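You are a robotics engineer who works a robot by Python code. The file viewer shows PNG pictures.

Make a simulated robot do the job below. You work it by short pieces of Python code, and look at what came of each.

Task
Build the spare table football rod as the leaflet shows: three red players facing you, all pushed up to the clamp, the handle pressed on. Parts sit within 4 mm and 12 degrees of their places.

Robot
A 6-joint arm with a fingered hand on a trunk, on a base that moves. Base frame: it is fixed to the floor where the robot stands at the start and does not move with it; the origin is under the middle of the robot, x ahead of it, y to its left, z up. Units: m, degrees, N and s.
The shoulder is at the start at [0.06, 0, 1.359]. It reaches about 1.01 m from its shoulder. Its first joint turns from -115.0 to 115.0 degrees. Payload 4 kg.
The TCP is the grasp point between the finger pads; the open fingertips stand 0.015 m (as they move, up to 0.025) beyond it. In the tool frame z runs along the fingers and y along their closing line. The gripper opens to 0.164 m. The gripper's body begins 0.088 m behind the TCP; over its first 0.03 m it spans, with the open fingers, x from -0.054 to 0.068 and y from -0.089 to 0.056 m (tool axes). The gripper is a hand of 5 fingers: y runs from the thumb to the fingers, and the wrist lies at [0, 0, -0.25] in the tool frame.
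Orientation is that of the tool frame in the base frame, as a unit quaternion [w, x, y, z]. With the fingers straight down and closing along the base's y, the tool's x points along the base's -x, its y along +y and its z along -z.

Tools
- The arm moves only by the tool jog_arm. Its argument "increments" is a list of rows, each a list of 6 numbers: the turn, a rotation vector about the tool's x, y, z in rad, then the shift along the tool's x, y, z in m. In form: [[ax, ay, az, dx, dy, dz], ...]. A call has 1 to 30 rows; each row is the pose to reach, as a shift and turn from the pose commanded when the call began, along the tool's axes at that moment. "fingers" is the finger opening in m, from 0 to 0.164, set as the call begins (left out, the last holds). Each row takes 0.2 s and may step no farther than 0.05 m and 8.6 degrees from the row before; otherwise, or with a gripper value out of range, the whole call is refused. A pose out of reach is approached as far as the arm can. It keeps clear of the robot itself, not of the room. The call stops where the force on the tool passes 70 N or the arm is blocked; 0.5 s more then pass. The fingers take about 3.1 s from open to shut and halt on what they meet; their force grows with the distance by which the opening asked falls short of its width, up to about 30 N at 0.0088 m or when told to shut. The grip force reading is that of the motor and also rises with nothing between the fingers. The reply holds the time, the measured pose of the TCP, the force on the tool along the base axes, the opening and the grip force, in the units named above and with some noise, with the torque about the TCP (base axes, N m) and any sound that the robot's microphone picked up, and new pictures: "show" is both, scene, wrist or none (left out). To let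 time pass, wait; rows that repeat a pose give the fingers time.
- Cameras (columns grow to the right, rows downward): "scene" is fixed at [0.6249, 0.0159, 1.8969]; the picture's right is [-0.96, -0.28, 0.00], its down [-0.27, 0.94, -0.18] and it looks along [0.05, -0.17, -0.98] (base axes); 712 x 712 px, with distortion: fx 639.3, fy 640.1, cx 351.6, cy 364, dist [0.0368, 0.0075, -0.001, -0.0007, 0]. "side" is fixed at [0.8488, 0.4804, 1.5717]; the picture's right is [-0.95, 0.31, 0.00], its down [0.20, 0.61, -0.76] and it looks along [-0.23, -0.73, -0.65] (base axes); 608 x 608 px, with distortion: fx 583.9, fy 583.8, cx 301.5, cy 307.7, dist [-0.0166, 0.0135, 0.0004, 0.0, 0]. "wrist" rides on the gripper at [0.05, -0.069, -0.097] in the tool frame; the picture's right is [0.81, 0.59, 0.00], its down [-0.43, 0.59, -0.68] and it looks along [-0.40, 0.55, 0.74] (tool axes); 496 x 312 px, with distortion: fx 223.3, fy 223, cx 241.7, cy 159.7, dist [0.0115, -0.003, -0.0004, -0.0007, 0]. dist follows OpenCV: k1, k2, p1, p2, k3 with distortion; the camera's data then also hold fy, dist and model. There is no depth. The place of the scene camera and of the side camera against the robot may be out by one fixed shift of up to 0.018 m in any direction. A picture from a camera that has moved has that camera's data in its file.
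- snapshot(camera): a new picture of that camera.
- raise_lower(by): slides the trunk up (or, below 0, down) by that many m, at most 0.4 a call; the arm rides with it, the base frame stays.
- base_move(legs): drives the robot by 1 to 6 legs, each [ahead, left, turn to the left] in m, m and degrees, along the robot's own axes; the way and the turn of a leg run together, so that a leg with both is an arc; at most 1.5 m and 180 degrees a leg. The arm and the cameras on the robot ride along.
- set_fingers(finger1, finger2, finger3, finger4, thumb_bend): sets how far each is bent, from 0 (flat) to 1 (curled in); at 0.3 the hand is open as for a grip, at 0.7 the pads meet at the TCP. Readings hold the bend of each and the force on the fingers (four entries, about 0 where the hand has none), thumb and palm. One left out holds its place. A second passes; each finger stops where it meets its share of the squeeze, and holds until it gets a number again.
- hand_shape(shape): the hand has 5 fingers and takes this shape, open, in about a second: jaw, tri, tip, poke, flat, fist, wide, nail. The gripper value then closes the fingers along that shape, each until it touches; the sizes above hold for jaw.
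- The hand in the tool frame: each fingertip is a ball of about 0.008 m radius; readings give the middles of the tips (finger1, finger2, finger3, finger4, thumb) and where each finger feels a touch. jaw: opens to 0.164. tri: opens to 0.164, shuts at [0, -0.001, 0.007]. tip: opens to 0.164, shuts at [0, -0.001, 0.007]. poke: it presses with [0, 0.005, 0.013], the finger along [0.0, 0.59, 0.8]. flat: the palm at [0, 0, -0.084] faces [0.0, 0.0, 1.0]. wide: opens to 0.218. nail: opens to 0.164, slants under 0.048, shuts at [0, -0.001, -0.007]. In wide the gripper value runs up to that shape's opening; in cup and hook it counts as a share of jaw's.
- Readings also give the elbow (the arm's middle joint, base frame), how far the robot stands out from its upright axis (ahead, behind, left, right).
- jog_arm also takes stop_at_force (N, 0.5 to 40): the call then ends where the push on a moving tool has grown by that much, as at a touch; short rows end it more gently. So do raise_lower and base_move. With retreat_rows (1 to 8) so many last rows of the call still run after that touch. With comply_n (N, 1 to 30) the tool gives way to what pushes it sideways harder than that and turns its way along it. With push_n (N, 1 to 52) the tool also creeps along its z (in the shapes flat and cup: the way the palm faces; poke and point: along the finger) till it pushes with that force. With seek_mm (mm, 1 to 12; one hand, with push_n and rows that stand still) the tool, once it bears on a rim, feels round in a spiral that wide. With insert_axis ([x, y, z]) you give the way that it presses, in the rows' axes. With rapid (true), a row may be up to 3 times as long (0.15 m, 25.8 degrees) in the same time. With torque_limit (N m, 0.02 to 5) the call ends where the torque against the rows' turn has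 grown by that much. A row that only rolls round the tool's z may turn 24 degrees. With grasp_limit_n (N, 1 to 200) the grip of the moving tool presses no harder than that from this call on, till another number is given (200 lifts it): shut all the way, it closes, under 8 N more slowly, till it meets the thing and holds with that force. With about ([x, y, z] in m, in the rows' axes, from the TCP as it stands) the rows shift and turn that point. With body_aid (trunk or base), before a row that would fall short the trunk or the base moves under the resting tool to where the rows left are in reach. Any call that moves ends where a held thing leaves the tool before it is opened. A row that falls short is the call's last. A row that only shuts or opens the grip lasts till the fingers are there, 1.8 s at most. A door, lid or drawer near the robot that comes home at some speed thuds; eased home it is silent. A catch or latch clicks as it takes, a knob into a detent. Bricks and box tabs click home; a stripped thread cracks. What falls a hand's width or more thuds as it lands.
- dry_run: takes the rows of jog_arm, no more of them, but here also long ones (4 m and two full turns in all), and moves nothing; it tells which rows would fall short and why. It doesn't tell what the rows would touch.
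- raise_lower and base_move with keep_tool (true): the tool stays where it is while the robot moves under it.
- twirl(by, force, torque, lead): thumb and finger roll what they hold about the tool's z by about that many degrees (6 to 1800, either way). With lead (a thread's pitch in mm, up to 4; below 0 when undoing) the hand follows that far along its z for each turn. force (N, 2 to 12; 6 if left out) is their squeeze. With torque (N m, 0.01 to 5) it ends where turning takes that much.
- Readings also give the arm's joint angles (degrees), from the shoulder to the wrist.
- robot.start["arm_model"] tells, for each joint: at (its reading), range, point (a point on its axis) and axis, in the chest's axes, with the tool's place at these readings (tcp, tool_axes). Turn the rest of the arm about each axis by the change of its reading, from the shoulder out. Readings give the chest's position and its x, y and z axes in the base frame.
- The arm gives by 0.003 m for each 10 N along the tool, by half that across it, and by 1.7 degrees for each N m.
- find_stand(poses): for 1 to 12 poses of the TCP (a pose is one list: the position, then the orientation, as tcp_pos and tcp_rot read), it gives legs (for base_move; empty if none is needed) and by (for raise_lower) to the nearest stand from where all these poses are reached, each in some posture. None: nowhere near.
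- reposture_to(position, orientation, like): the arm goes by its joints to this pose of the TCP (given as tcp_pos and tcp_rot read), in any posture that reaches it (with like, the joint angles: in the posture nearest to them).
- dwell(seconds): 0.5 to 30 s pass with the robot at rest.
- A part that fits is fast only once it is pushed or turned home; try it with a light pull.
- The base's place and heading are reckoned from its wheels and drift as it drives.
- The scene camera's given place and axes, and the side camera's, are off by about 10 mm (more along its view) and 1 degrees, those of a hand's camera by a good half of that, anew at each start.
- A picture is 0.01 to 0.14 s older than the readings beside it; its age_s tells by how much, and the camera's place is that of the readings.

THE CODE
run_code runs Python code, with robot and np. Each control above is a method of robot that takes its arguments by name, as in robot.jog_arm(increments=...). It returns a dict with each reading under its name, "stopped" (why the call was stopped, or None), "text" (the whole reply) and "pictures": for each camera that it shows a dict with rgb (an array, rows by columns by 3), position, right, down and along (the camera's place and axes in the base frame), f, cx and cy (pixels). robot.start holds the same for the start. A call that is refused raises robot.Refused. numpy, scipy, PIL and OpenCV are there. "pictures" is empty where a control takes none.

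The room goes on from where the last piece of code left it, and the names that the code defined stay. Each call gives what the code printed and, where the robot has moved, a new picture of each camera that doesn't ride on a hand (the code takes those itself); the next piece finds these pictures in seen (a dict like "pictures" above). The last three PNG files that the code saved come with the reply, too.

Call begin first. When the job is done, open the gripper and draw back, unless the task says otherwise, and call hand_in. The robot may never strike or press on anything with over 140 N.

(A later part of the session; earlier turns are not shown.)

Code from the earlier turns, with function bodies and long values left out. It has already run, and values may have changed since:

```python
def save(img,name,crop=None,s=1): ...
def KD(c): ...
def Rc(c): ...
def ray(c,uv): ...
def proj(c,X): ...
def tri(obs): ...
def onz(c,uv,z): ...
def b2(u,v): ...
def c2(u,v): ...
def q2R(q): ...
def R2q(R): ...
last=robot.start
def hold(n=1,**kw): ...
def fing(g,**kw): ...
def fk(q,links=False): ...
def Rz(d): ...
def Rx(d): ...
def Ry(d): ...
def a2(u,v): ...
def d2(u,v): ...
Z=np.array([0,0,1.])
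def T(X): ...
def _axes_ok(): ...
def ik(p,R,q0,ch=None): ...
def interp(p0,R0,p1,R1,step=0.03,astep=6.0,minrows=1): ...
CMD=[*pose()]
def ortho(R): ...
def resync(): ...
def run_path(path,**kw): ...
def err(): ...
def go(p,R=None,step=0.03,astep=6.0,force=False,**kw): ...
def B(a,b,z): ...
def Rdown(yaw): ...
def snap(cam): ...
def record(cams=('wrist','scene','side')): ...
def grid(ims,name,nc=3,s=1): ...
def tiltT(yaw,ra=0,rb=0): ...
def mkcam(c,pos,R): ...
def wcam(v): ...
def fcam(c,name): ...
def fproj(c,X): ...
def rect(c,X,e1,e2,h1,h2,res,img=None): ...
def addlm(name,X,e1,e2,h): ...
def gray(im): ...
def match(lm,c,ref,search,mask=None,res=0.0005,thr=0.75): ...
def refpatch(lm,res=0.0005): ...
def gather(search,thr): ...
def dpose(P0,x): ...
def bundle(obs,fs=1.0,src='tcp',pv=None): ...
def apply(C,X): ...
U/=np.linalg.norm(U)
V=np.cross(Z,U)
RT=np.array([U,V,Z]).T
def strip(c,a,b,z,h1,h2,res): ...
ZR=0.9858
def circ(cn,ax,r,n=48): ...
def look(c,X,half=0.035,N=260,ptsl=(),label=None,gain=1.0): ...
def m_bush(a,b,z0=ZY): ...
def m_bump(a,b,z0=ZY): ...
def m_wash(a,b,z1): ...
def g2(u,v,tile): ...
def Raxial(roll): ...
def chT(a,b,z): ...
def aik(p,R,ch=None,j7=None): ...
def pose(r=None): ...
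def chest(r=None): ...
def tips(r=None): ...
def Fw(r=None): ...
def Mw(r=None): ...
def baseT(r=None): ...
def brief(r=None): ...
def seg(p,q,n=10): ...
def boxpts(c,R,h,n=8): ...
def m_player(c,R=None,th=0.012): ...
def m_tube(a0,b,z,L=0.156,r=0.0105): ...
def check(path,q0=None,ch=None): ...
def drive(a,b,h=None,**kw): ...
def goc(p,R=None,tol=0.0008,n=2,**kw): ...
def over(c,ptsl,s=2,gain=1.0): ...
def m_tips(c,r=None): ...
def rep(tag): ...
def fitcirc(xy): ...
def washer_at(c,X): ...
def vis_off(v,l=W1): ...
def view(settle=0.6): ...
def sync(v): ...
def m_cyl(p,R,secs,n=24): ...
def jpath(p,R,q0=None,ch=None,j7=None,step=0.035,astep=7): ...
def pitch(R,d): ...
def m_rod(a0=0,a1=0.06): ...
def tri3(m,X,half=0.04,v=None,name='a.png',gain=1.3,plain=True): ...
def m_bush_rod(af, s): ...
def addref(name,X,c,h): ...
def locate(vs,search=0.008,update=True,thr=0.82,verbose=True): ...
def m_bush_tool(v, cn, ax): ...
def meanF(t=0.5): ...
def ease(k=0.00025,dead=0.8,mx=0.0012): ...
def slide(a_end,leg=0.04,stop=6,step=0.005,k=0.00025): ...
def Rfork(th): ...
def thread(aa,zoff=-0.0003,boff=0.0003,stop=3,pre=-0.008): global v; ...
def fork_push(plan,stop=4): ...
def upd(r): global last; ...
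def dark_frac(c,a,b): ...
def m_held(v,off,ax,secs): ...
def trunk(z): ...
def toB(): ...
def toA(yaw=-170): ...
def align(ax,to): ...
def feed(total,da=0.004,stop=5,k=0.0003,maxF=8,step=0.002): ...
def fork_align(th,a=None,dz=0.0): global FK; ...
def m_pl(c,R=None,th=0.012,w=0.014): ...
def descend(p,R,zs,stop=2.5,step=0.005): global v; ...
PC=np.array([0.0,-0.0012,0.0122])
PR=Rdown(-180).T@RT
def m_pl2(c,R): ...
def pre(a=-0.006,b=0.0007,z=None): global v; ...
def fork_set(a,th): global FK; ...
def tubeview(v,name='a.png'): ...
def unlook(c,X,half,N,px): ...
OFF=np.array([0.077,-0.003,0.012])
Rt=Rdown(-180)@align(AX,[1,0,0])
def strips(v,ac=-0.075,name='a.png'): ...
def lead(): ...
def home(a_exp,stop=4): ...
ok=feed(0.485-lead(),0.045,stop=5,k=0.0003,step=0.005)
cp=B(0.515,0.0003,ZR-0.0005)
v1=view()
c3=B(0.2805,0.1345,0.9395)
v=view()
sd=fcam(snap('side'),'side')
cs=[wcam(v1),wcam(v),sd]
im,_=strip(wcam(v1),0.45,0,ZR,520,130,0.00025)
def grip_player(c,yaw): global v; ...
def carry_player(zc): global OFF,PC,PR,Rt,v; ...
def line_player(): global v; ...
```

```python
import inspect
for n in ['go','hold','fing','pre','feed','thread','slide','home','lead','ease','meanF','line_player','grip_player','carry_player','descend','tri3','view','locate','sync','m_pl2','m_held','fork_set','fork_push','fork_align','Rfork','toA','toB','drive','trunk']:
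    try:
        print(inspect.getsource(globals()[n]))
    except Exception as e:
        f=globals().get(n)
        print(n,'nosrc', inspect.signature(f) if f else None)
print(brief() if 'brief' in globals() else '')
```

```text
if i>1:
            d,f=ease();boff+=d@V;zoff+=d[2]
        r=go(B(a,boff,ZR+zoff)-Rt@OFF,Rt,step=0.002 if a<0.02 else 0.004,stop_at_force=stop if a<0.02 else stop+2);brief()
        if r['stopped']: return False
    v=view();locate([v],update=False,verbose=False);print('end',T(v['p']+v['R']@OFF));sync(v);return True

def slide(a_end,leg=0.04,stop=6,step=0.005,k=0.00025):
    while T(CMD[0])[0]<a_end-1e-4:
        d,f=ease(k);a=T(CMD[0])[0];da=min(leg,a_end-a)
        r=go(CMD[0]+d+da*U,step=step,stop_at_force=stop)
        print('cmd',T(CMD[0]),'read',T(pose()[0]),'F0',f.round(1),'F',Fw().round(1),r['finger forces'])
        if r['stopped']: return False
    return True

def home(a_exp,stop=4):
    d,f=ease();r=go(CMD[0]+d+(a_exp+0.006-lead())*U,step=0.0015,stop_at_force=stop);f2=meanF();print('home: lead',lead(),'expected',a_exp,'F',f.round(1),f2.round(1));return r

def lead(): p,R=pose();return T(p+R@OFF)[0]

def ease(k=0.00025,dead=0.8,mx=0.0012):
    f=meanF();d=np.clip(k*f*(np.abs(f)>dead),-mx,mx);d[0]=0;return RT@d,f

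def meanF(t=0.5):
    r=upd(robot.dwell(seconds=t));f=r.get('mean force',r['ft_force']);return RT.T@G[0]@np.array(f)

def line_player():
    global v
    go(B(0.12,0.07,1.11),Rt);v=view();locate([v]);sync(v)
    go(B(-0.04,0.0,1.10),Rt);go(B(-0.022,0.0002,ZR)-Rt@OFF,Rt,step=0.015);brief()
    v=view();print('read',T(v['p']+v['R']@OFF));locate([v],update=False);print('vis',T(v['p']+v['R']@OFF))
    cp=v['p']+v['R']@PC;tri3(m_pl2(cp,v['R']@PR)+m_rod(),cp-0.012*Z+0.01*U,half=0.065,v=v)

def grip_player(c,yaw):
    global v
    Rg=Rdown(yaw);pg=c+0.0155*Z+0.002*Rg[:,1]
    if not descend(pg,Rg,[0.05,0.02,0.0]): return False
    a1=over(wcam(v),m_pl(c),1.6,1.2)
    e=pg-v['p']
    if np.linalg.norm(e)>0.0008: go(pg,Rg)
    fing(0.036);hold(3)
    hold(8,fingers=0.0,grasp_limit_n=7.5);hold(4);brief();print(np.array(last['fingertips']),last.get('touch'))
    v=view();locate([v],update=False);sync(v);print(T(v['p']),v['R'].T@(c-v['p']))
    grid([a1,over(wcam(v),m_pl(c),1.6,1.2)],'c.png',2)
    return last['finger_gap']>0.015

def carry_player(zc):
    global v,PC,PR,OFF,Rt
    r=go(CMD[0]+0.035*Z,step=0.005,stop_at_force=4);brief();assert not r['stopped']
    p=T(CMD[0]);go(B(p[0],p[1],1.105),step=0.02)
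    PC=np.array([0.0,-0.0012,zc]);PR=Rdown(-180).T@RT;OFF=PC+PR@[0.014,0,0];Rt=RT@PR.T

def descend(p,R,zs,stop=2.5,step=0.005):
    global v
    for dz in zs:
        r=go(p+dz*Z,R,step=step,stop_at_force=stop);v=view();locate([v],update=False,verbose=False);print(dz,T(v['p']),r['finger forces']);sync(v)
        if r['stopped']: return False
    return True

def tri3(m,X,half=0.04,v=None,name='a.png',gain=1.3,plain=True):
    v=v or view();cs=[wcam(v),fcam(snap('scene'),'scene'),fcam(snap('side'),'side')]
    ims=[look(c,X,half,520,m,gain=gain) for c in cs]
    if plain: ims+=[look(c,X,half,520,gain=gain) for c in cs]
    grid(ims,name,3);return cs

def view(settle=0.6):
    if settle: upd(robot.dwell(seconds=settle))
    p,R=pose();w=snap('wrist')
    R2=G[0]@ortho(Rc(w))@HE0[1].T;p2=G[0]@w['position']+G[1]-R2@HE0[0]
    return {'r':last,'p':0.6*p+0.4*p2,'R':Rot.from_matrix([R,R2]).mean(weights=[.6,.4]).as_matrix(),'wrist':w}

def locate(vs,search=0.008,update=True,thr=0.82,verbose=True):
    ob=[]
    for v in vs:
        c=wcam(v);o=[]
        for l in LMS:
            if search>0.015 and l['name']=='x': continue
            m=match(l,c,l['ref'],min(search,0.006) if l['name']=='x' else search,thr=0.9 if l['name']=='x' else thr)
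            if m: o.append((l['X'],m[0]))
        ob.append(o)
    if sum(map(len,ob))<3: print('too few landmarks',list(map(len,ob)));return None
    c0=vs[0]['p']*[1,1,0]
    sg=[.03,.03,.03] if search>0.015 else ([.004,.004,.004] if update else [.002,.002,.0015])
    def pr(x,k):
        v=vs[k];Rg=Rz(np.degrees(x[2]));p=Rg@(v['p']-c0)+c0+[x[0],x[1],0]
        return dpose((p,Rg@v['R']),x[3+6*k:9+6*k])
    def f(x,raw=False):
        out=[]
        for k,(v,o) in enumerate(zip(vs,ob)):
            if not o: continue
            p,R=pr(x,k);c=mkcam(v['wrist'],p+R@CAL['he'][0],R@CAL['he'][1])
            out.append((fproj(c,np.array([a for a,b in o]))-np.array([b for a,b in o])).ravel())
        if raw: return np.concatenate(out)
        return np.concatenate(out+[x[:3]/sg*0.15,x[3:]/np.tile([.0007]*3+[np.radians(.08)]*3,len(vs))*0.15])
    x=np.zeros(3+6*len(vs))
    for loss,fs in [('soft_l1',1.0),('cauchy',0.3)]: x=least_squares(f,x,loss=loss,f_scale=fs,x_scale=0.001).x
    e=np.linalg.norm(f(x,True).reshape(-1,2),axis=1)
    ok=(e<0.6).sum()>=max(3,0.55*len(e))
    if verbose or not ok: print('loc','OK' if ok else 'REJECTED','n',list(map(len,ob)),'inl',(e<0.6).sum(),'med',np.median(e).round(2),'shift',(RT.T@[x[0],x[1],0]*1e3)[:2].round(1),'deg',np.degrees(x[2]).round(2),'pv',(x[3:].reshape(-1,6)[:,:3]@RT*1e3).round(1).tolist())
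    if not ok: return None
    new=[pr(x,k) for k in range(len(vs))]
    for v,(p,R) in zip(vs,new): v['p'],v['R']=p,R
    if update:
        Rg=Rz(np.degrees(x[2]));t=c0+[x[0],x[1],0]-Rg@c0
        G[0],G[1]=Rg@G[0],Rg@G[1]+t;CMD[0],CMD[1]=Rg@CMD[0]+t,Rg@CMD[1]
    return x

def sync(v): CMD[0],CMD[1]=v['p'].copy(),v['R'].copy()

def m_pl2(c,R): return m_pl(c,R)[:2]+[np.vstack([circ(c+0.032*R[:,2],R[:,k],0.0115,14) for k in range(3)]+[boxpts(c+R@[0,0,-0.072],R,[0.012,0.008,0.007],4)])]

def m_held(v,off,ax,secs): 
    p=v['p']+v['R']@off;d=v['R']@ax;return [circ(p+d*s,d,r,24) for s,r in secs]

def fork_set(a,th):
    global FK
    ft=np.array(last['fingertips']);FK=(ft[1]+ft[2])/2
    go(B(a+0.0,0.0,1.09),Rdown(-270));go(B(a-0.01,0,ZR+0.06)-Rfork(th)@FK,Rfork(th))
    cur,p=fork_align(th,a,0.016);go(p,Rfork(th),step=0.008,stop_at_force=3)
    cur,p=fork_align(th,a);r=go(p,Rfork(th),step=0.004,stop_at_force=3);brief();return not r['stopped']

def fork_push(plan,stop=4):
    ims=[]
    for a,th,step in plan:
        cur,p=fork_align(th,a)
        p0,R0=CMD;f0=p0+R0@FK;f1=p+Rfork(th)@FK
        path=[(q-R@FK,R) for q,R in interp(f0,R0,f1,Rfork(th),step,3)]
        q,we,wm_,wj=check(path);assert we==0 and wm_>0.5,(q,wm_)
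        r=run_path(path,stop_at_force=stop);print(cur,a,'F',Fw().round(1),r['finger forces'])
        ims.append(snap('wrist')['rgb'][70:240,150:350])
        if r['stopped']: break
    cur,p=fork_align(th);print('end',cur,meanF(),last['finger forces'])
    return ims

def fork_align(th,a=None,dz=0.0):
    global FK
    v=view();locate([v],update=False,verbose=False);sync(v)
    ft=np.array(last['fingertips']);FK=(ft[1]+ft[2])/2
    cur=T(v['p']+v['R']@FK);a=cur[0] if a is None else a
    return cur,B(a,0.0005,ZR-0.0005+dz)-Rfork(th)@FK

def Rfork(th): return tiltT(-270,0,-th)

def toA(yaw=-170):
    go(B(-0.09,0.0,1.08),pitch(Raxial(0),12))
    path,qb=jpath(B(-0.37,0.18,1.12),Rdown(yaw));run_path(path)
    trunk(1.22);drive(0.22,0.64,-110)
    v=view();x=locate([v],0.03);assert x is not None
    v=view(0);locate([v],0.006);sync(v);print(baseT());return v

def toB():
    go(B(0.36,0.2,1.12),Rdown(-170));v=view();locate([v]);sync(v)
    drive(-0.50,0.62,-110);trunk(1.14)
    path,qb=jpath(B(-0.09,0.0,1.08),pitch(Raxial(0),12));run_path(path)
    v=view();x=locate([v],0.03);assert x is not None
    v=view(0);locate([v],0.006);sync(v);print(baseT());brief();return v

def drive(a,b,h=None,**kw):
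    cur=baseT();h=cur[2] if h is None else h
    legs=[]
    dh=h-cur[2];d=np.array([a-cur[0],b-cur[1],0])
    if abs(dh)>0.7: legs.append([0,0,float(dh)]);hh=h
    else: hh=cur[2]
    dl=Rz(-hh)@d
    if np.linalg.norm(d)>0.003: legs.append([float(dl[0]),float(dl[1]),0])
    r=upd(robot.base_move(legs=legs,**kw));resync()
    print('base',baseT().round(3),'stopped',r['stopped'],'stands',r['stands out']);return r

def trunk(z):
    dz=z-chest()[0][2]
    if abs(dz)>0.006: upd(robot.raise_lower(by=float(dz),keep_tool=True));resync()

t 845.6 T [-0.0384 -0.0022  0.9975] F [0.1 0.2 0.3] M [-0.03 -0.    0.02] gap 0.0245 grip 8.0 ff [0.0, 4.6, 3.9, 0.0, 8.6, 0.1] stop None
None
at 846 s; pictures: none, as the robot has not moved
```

```python
PC=np.array([0,-0.0022,0.0147]);OFF=PC+PR@[0.014,0,0]
v=view();locate([v],update=False);print(T(v['p']+v['R']@OFF))
cp=v['p']+v['R']@PC;cs=tri3(m_pl2(cp,v['R']@PR)+m_rod(),cp-0.012*Z+0.01*U,half=0.065,v=v)
```

```text
loc REJECTED n [3] inl 1 med 0.88 shift [0.1 1.3] deg 0.07 pv [[0.0, 0.1, -0.4]]
[-0.0251 -0.0005  0.9828]
at 846 s; pictures: scene, side, a.png
```

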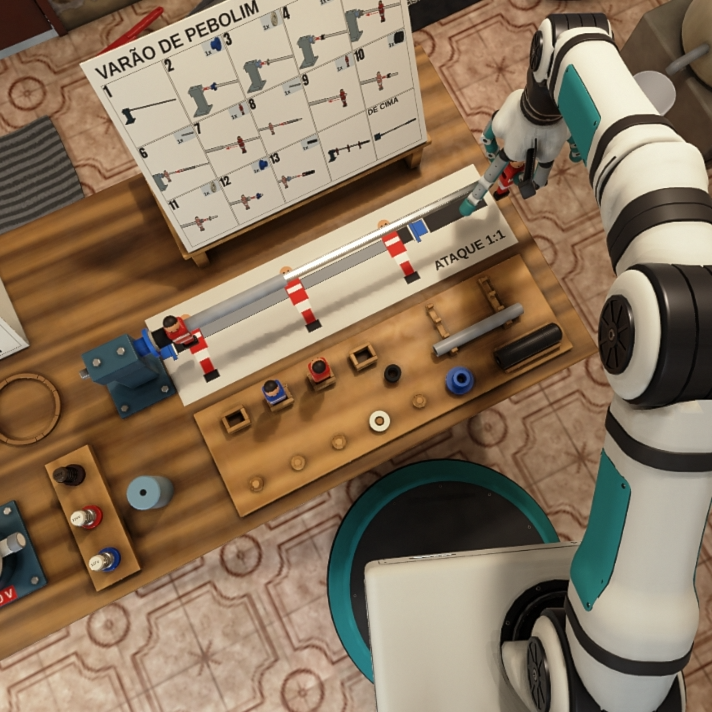

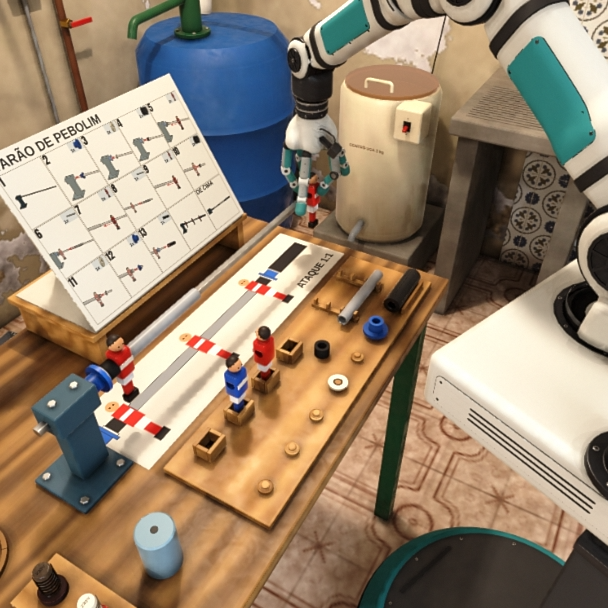

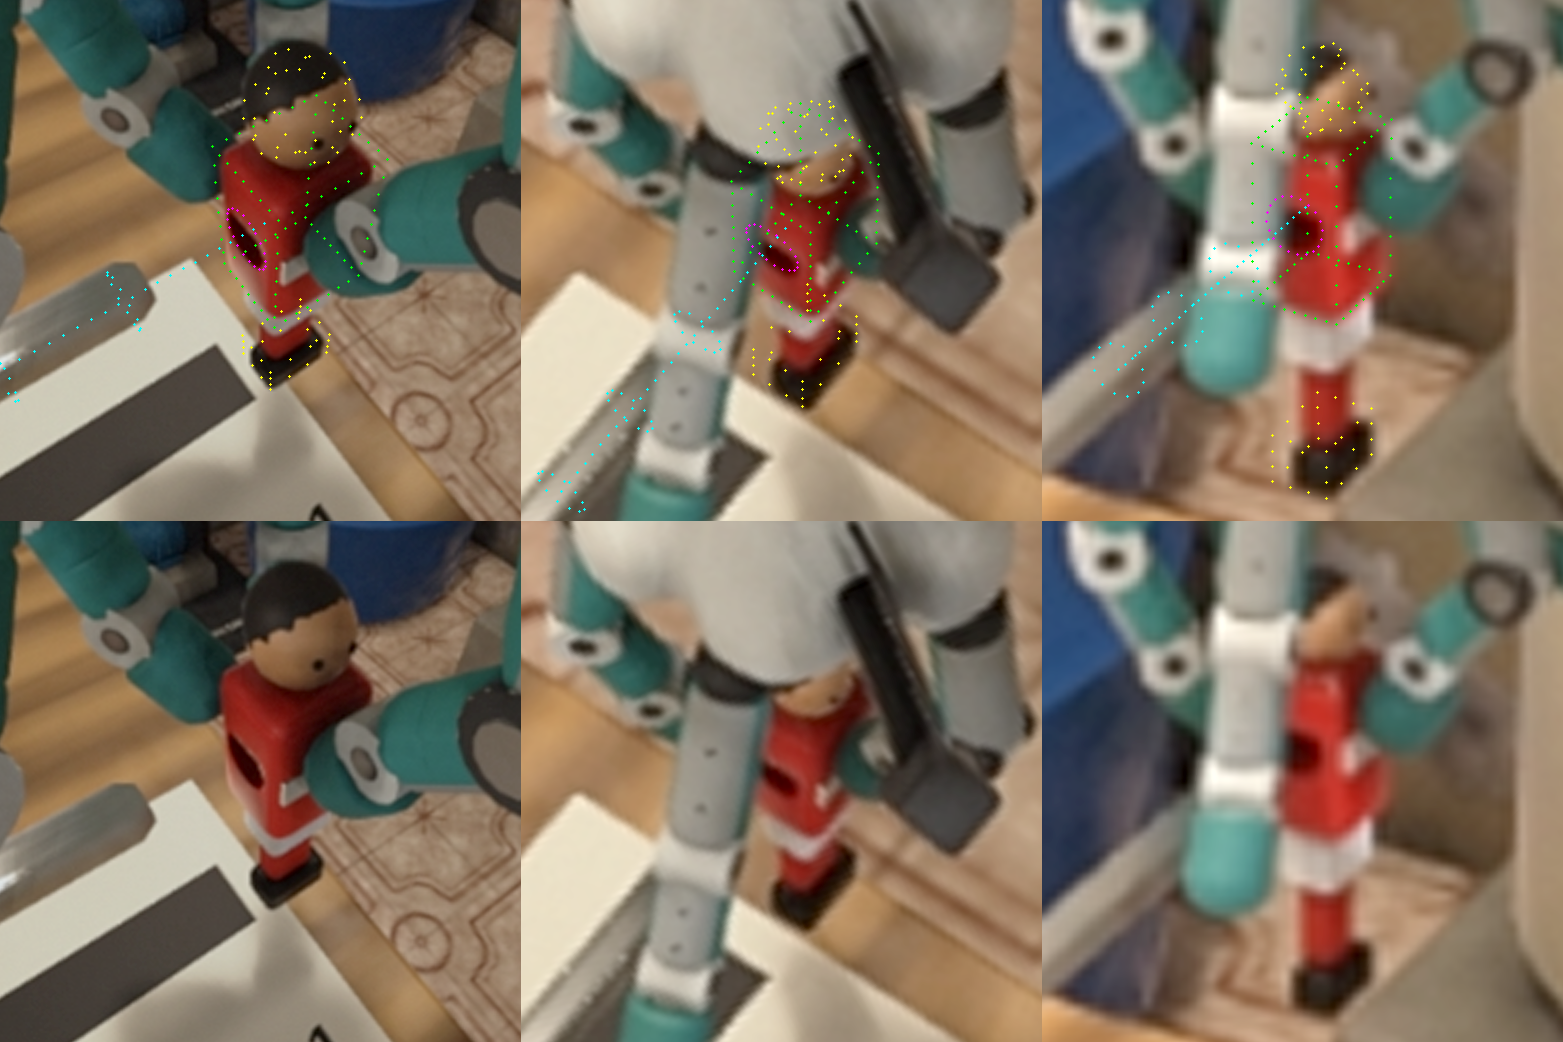

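```python
pre(b=0.0004,z=ZR-0.0003)
ok=feed(0.04,0.004,stop=4);print(ok)
v=view();locate([v],update=False);print(T(v['p']+v['R']@OFF))
cp=v['p']+v['R']@PC;cs=tri3(m_pl2(cp,v['R']@PR)+m_rod(),cp-0.012*Z+0.01*U,half=0.065,v=v)
```

```text
too few landmarks [1]
pre [-0.0091  0.0013  0.9852]
F0 [ 0.4 -0.1  0. ] F [-0.   0.3 -0.1] M [-0.02  0.01 -0.01] at [-0.0017  0.0001  0.9879]
F0 [-0.1 -0.2 -0.5] F [-0.3 -0.2 -0.6] M [ 0.03  0.02 -0.02] at [0.0021 0.0004 0.9867]
F0 [-0.2  0.1  0. ] F [-1.2 -1.  -0.1] M [-0.02  0.03  0.01] at [0.0061 0.0004 0.9869]
F0 [-1.8 -2.2 -0.7] F [-0.4 -0.6  0. ] M [-0.04  0.03  0.01] at [ 0.012  -0.0004  0.9857]
F0 [-0.4 -1.1 -0. ] F [ 0.3 -0.3  0. ] M [0.03 0.01 0.  ] at [ 0.0141 -0.0001  0.9856]
F0 [ 0.  -0.5  0.1] F [-1.4 -0.8 -1. ] M [-0.02  0.01  0.  ] at [ 0.0171 -0.0003  0.9864]
F0 [-0.1 -1.2 -0.5] F [-0.8 -1.4 -0.1] M [ 0.02  0.02 -0.02] at [0.0227 0.0002 0.9857]
F0 [-0.1 -1.2 -0.2] F [-0.2 -0.2 -1.4] M [-0.03 -0.02 -0.01] at [ 0.026  -0.0005  0.9855]
F0 [ 0.   0.  -0.6] F [-1.  -0.7 -1.6] M [-0.02 -0.02 -0.04] at [ 0.0303 -0.0021  0.9853]
F0 [-0.1 -0.  -0.6] F [-0.4  0.3 -0.4] M [0.02 0.02 0.  ] at [ 0.0337 -0.0011  0.9864]
True
loc OK n [11] inl 8 med 0.28 shift [0.3 1.1] deg 0.09 pv [[0.0, 0.1, -0.8]]
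[0.0337 0.0005 0.9855]
at 864 s; pictures: scene, side, a.png
```

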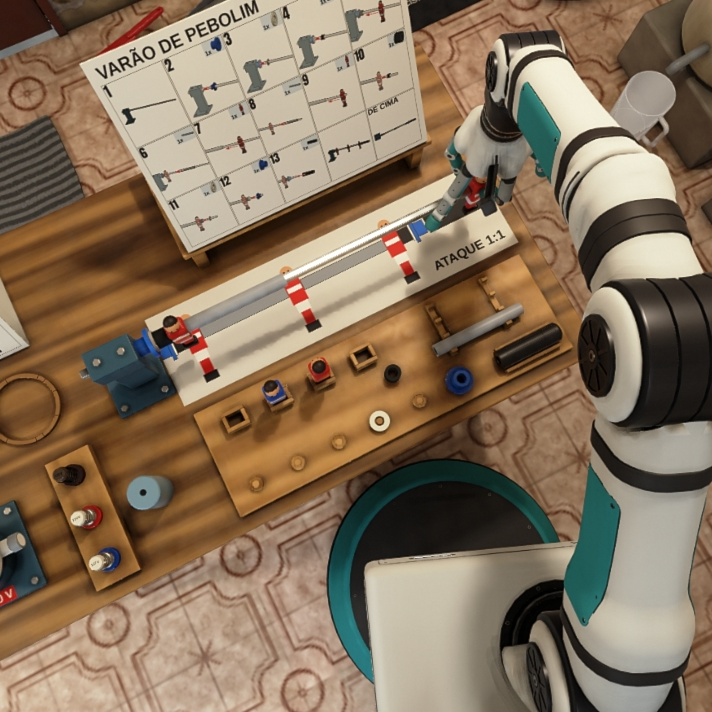

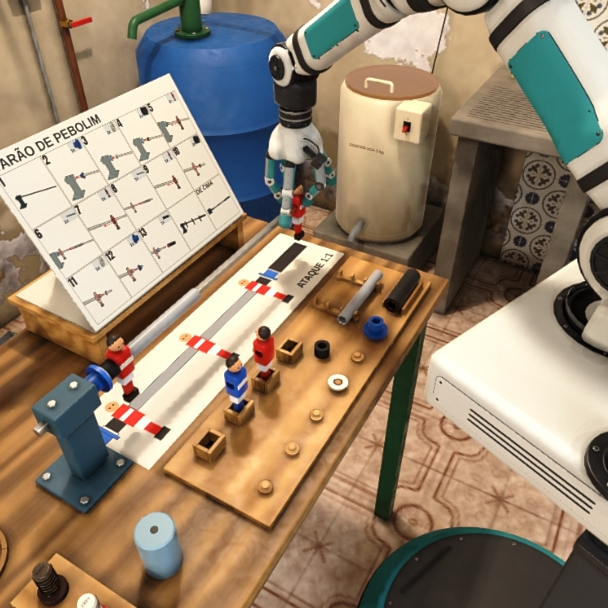

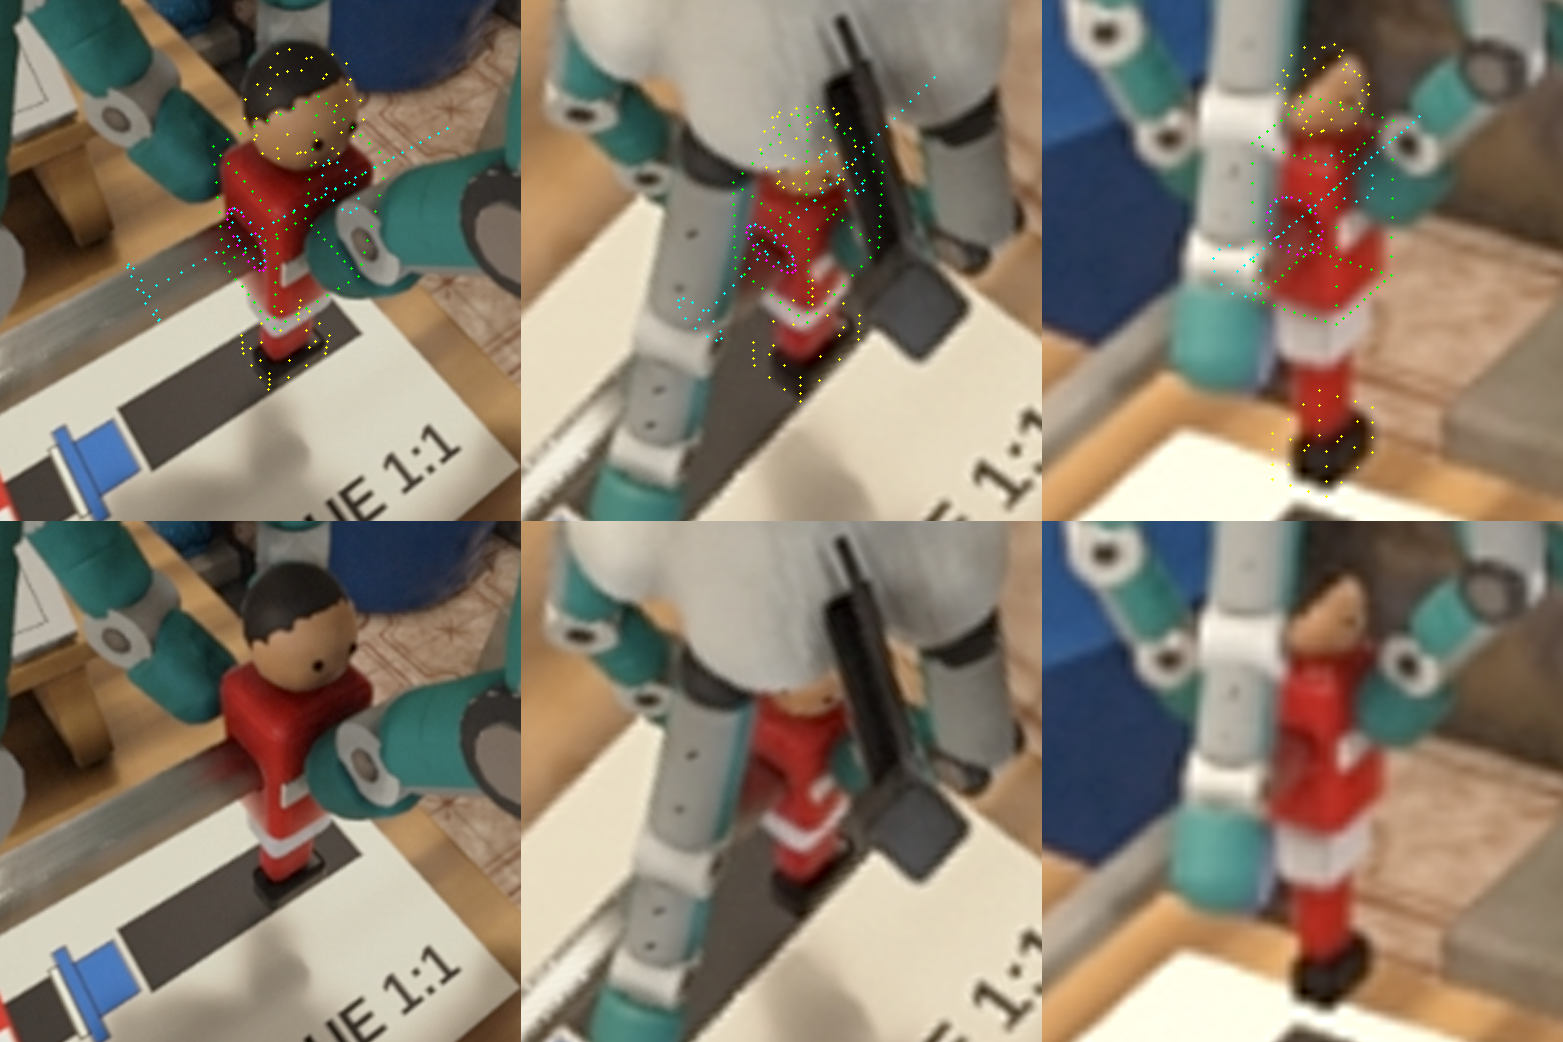

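```python
ok=slide(0.31);print(ok,lead(),np.array(last['fingertips']))
v=view();locate([v],update=False);print(T(v['p']+v['R']@OFF))
cp=v['p']+v['R']@PC;cs=tri3(m_pl2(cp,v['R']@PR),cp-0.012*Z+0.02*U,half=0.075,v=v)
```

```text
cmd [ 0.06   -0.0035  1.0002] read [ 0.0608 -0.0031  1.0011] F0 [-0.1  0.2 -0.6] F [0.1 0.2 0. ] [0.1, 4.2, 3.6, 0.1, 7.9, 0.1]
cmd [ 0.1    -0.0035  1.0002] read [ 0.1017 -0.003   1.0005] F0 [-0.3 -0.2 -0.1] F [-0.9  1.1  0.9] [0.0, 4.7, 3.3, 0.1, 8.4, 0.0]
cmd [ 0.14   -0.0035  1.0002] read [ 0.1403 -0.0032  1.0021] F0 [ 0.2  0.7 -0.6] F [-0.5  1.  -1.3] [0.0, 4.9, 2.5, 0.1, 8.7, 0.0]
cmd [ 0.18   -0.0033  0.9999] read [ 0.1805 -0.004   1.0017] F0 [-0.1  0.9 -1.3] F [-1.   0.7  0.4] [0.1, 4.6, 3.1, 0.0, 8.6, 0.1]
cmd [ 0.22   -0.0033  0.9999] read [ 0.2185 -0.0039  1.002 ] F0 [-0.1  0.8 -0.4] F [-0.7  2.1 -0.9] [0.1, 4.4, 3.0, 0.0, 8.8, 0.0]
cmd [ 0.26   -0.003   0.9994] read [ 0.2609 -0.0021  1.0003] F0 [-0.6  1.2 -2. ] F [-0.6  0.5  0.6] [0.0, 4.9, 3.4, 0.1, 8.5, 0.0]
cmd [ 0.3    -0.003   0.9994] read [ 0.3003 -0.0029  1.0001] F0 [0.3 0.5 0.2] F [-0.7  2.   0.8] [0.0, 4.0, 3.0, 0.1, 9.6, 0.0]
cmd [ 0.31   -0.0023  0.9994] read [ 0.3107 -0.0026  1.0015] F0 [-0.7  2.9  0.6] F [-1.5  2.2  1.1] [0.0, 4.1, 3.3, 0.0, 9.5, 0.0]
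True 0.3247442868047061 [[ 0.096  -0.0306  0.002 ]
 [ 0.0123  0.0161  0.0053]
 [-0.0129  0.0157  0.0066]
 [-0.0893 -0.0287  0.0044]
 [ 0.0002 -0.0216  0.0065]]
loc OK n [26] inl 23 med 0.15 shift [-0.1  0.4] deg -0.03 pv [[-0.0, 0.1, -0.7]]
[0.3244 0.0001 0.9859]
at 885 s; pictures: scene, side, a.png
```

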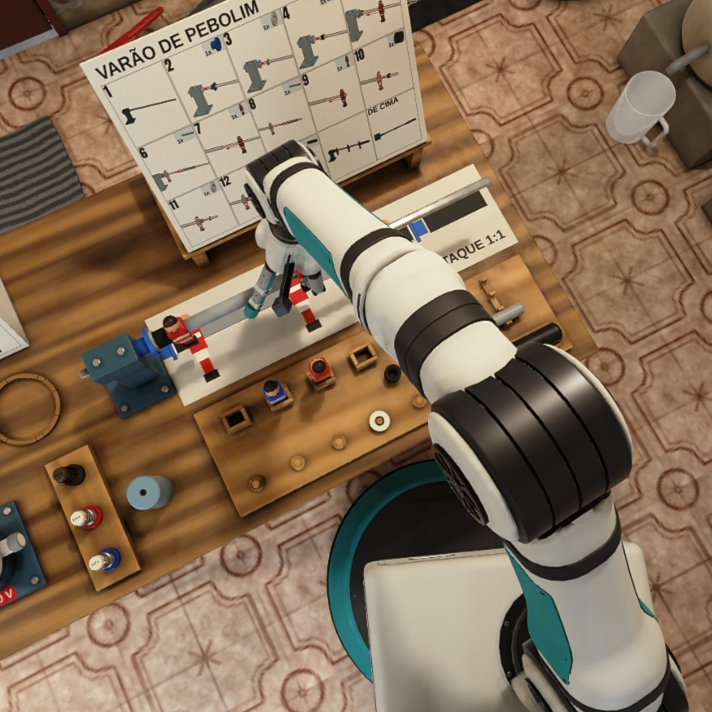

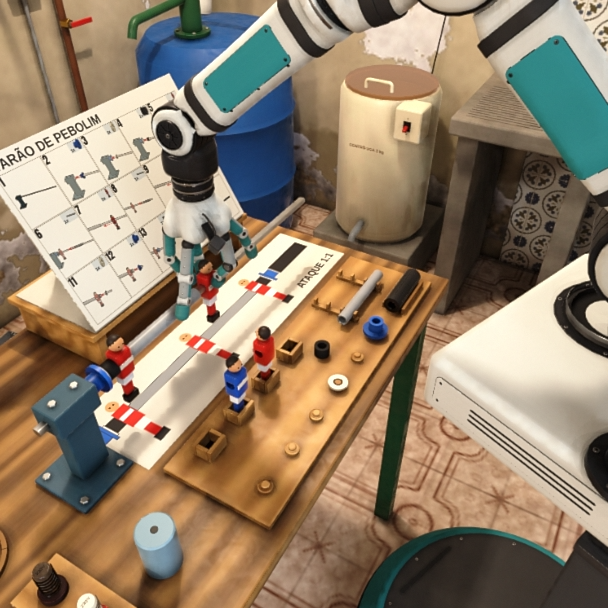

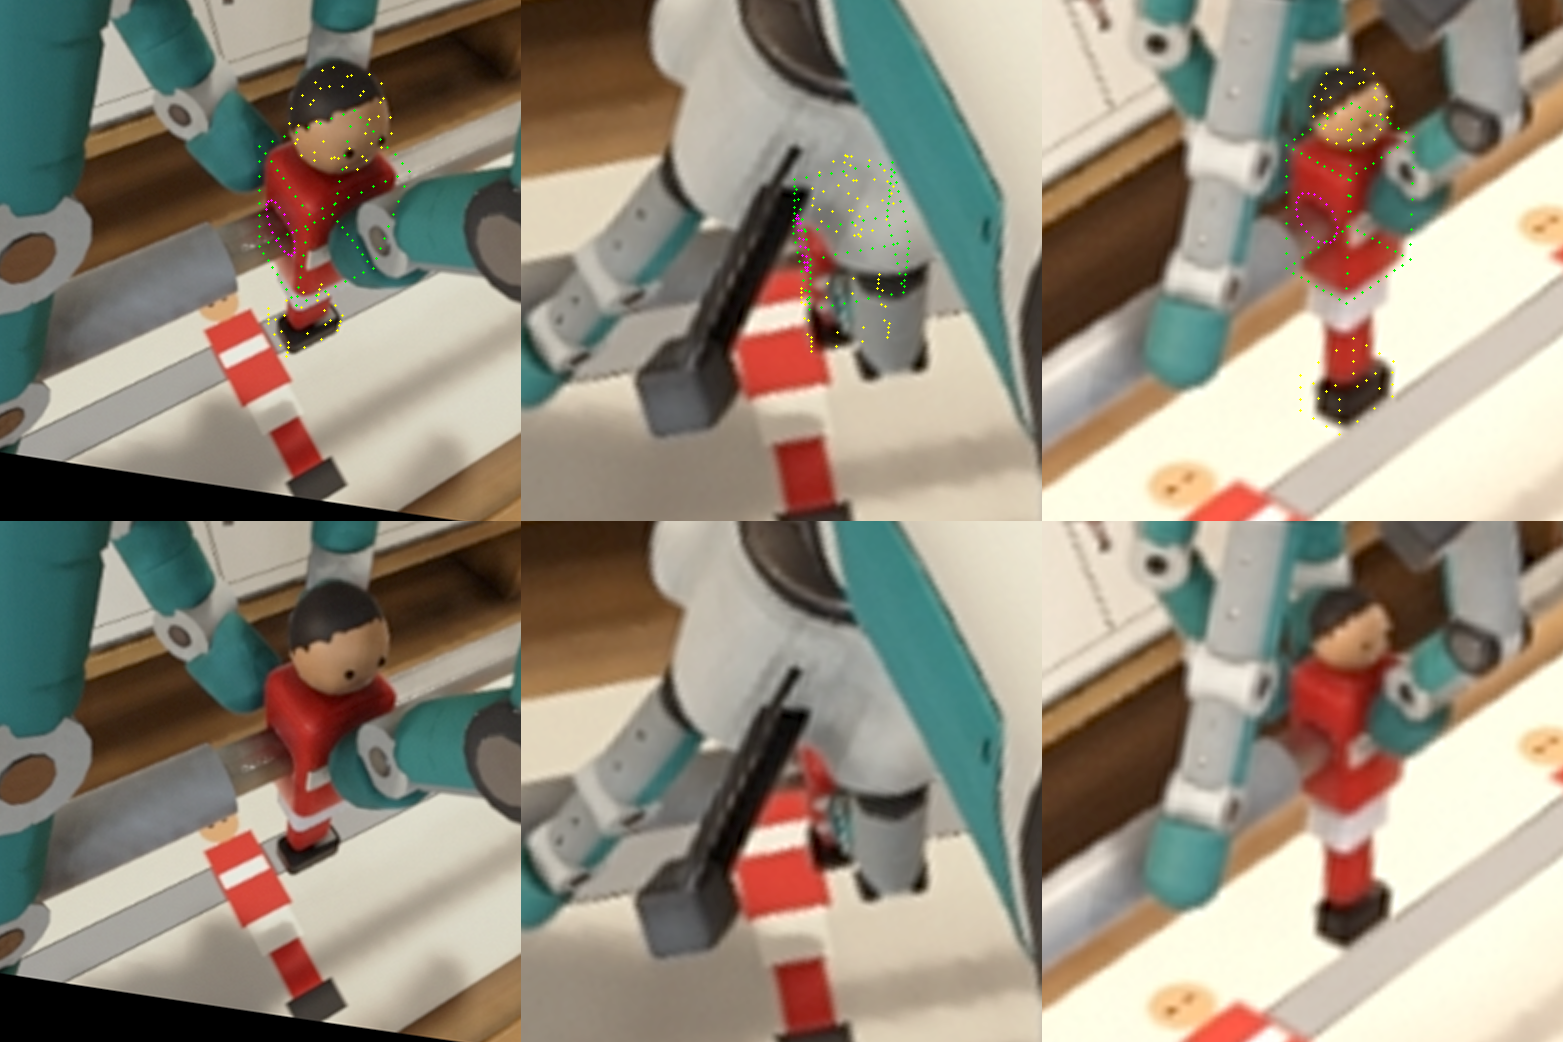

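```python
r=home(0.344);print(r['stopped'],last['finger forces'])
v=view();locate([v],update=False);print(T(v['p']+v['R']@OFF))
cp=v['p']+v['R']@PC;cs=tri3(m_pl2(cp,v['R']@PR),cp-0.012*Z+0.02*U,half=0.075,v=v)
```

```text
STOPPED stopped in row 16: the force on the tool changed by as much as was asked; the commanded pose now lies on the row's line, as far along as the tool got
home: lead 0.3432710198439205 expected 0.344 F [-1.2  2.   1.1] [-2.1  0.5  0.6]
stopped in row 16: the force on the tool changed by as much as was asked; the commanded pose now lies on the row's line, as far along as the tool got [0.0, 4.3, 3.9, 0.0, 9.1, 0.0]
loc OK n [25] inl 23 med 0.11 shift [-0.6  0.8] deg -0.02 pv [[-0.1, 0.1, 0.3]]
[0.3427 0.0005 0.9861]
at 890 s; pictures: scene, side, a.png
```

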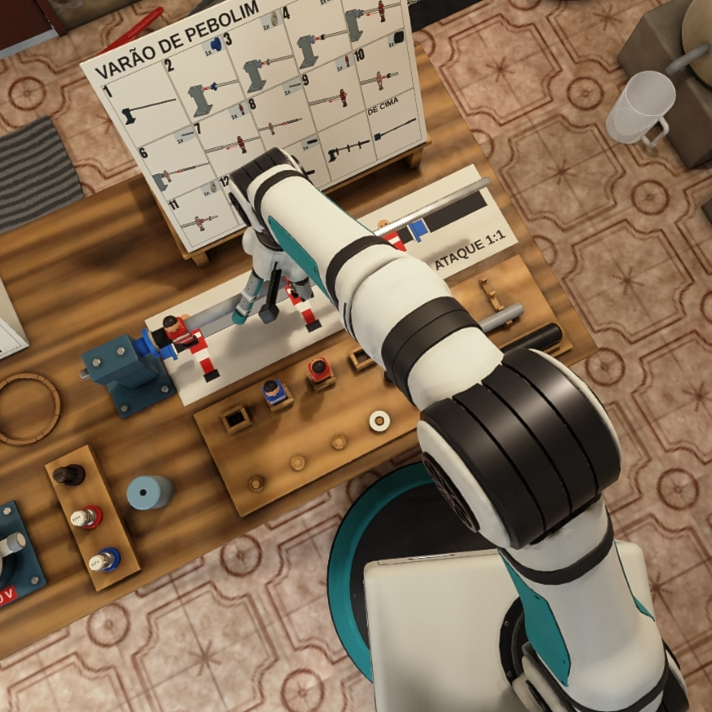

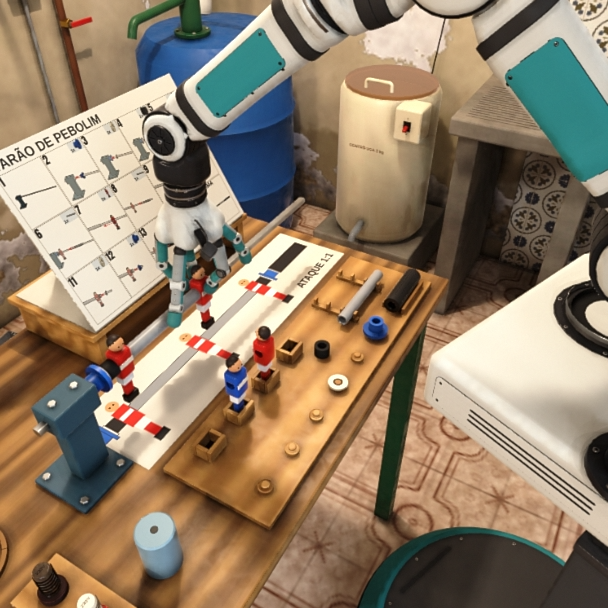

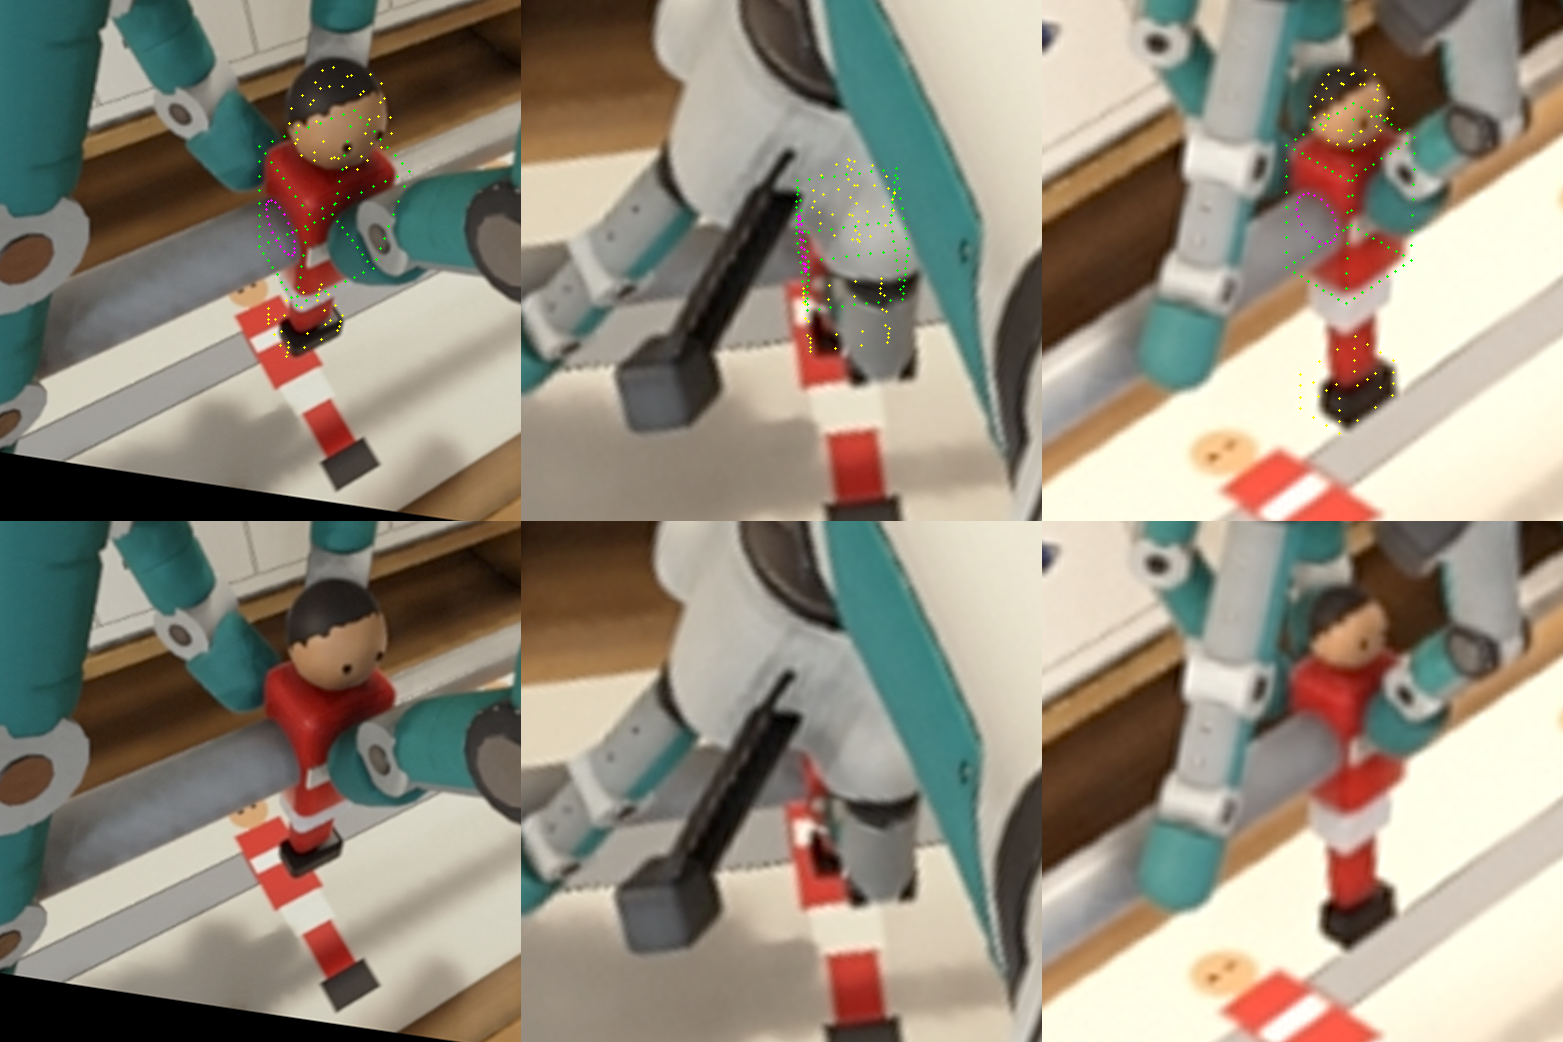

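```python
sync(v);fing(0.056);brief()
r=go(CMD[0]+0.10*Z,step=0.008,stop_at_force=3);brief()
go(B(0.25,0.1,1.10),Rdown(-180));v=view();locate([v]);sync(v)
cp=B(0.330,0.0005,ZR);cs=tri3(m_pl2(cp,RT),cp-0.012*Z,half=0.075,v=v)
```

```text
t 892.2 T [ 0.3298 -0.0026  1.0002] F [-0.3 -1.  -0.5] M [-0.02  0.01  0.  ] gap 0.0555 grip 0.0 ff [0.0, 0.0, 0.1, 0.0, 0.1, 0.0] stop None
t 896.6 T [ 0.3293 -0.0025  1.1022] F [1.1 0.5 0.1] M [ 0.02 -0.01  0.01] gap 0.0555 grip 0.0 ff [0.0, 0.0, 0.0, 0.0, 0.0, 0.0] stop None
loc OK n [35] inl 35 med 0.15 shift [-0.5  0.7] deg 0.02 pv [[-0.0, 0.0, 0.9]]
at 899 s; pictures: scene, side, a.png
```

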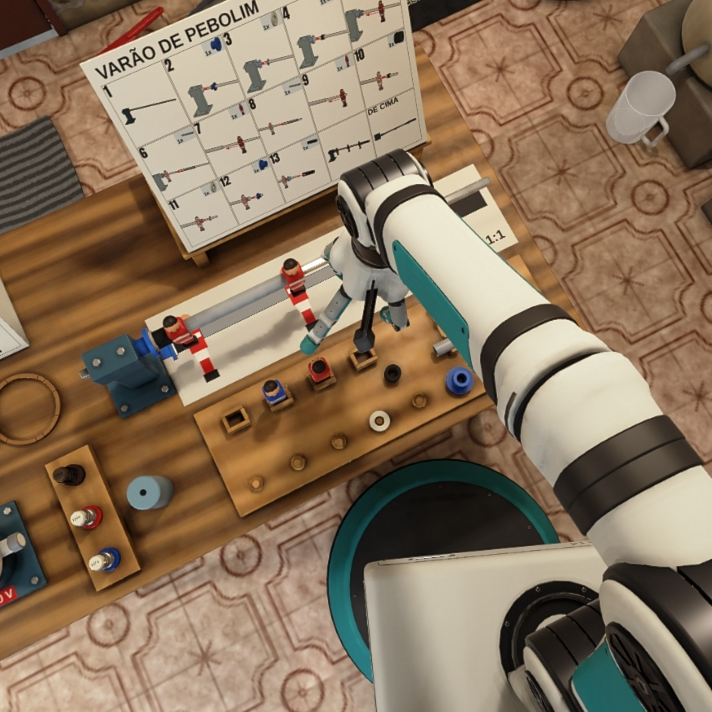

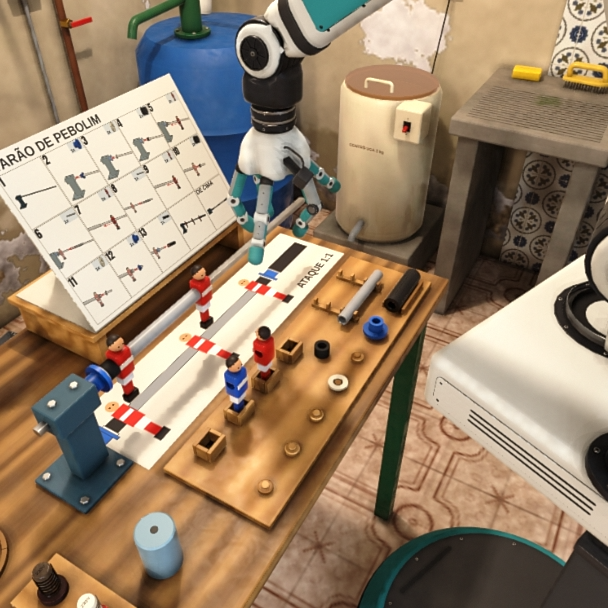

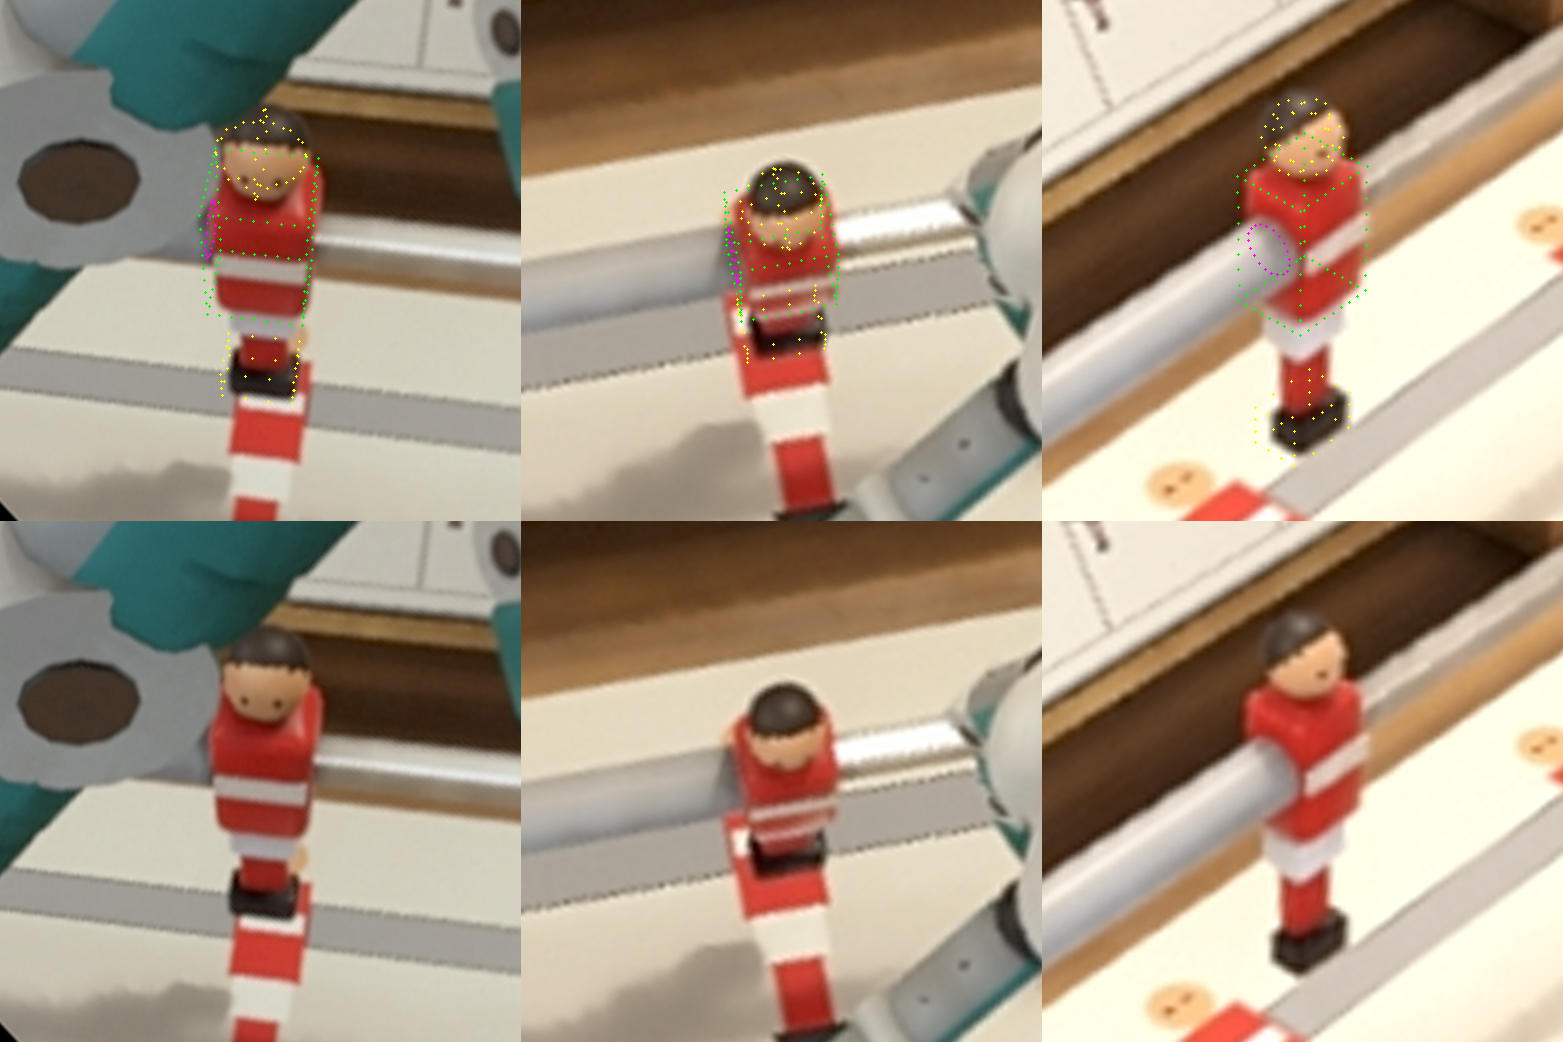

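```python
go(B(0.12,0.17,1.07),Rdown(-270));go(B(0.0957,0.1818,1.02),Rdown(-360));fing(0.036)
ct=B(0.0957,0.1818,0.881)
go(ct+0.06*Z,Rdown(-360),step=0.015);v=view();locate([v]);sync(v);print(np.array(last['fingertips']),last['joint angles'] if 'joint angles' in last else list(last.keys()))
cs=tri3(m_tube(0.174,0.1818,0.881,r=0.0098),ct,half=0.11,v=v)
```

```text
too few landmarks [0]
[[ 0.1119 -0.0356 -0.0088]
 [ 0.015   0.0203  0.0061]
 [-0.0148  0.0205  0.007 ]
 [-0.1124 -0.0371 -0.0101]
 [ 0.0002 -0.0261  0.0073]] [0.4, 25.7, 0.0, 124.0, -0.3, 30.1, 158.7]
at 909 s; pictures: scene, side, a.png
```

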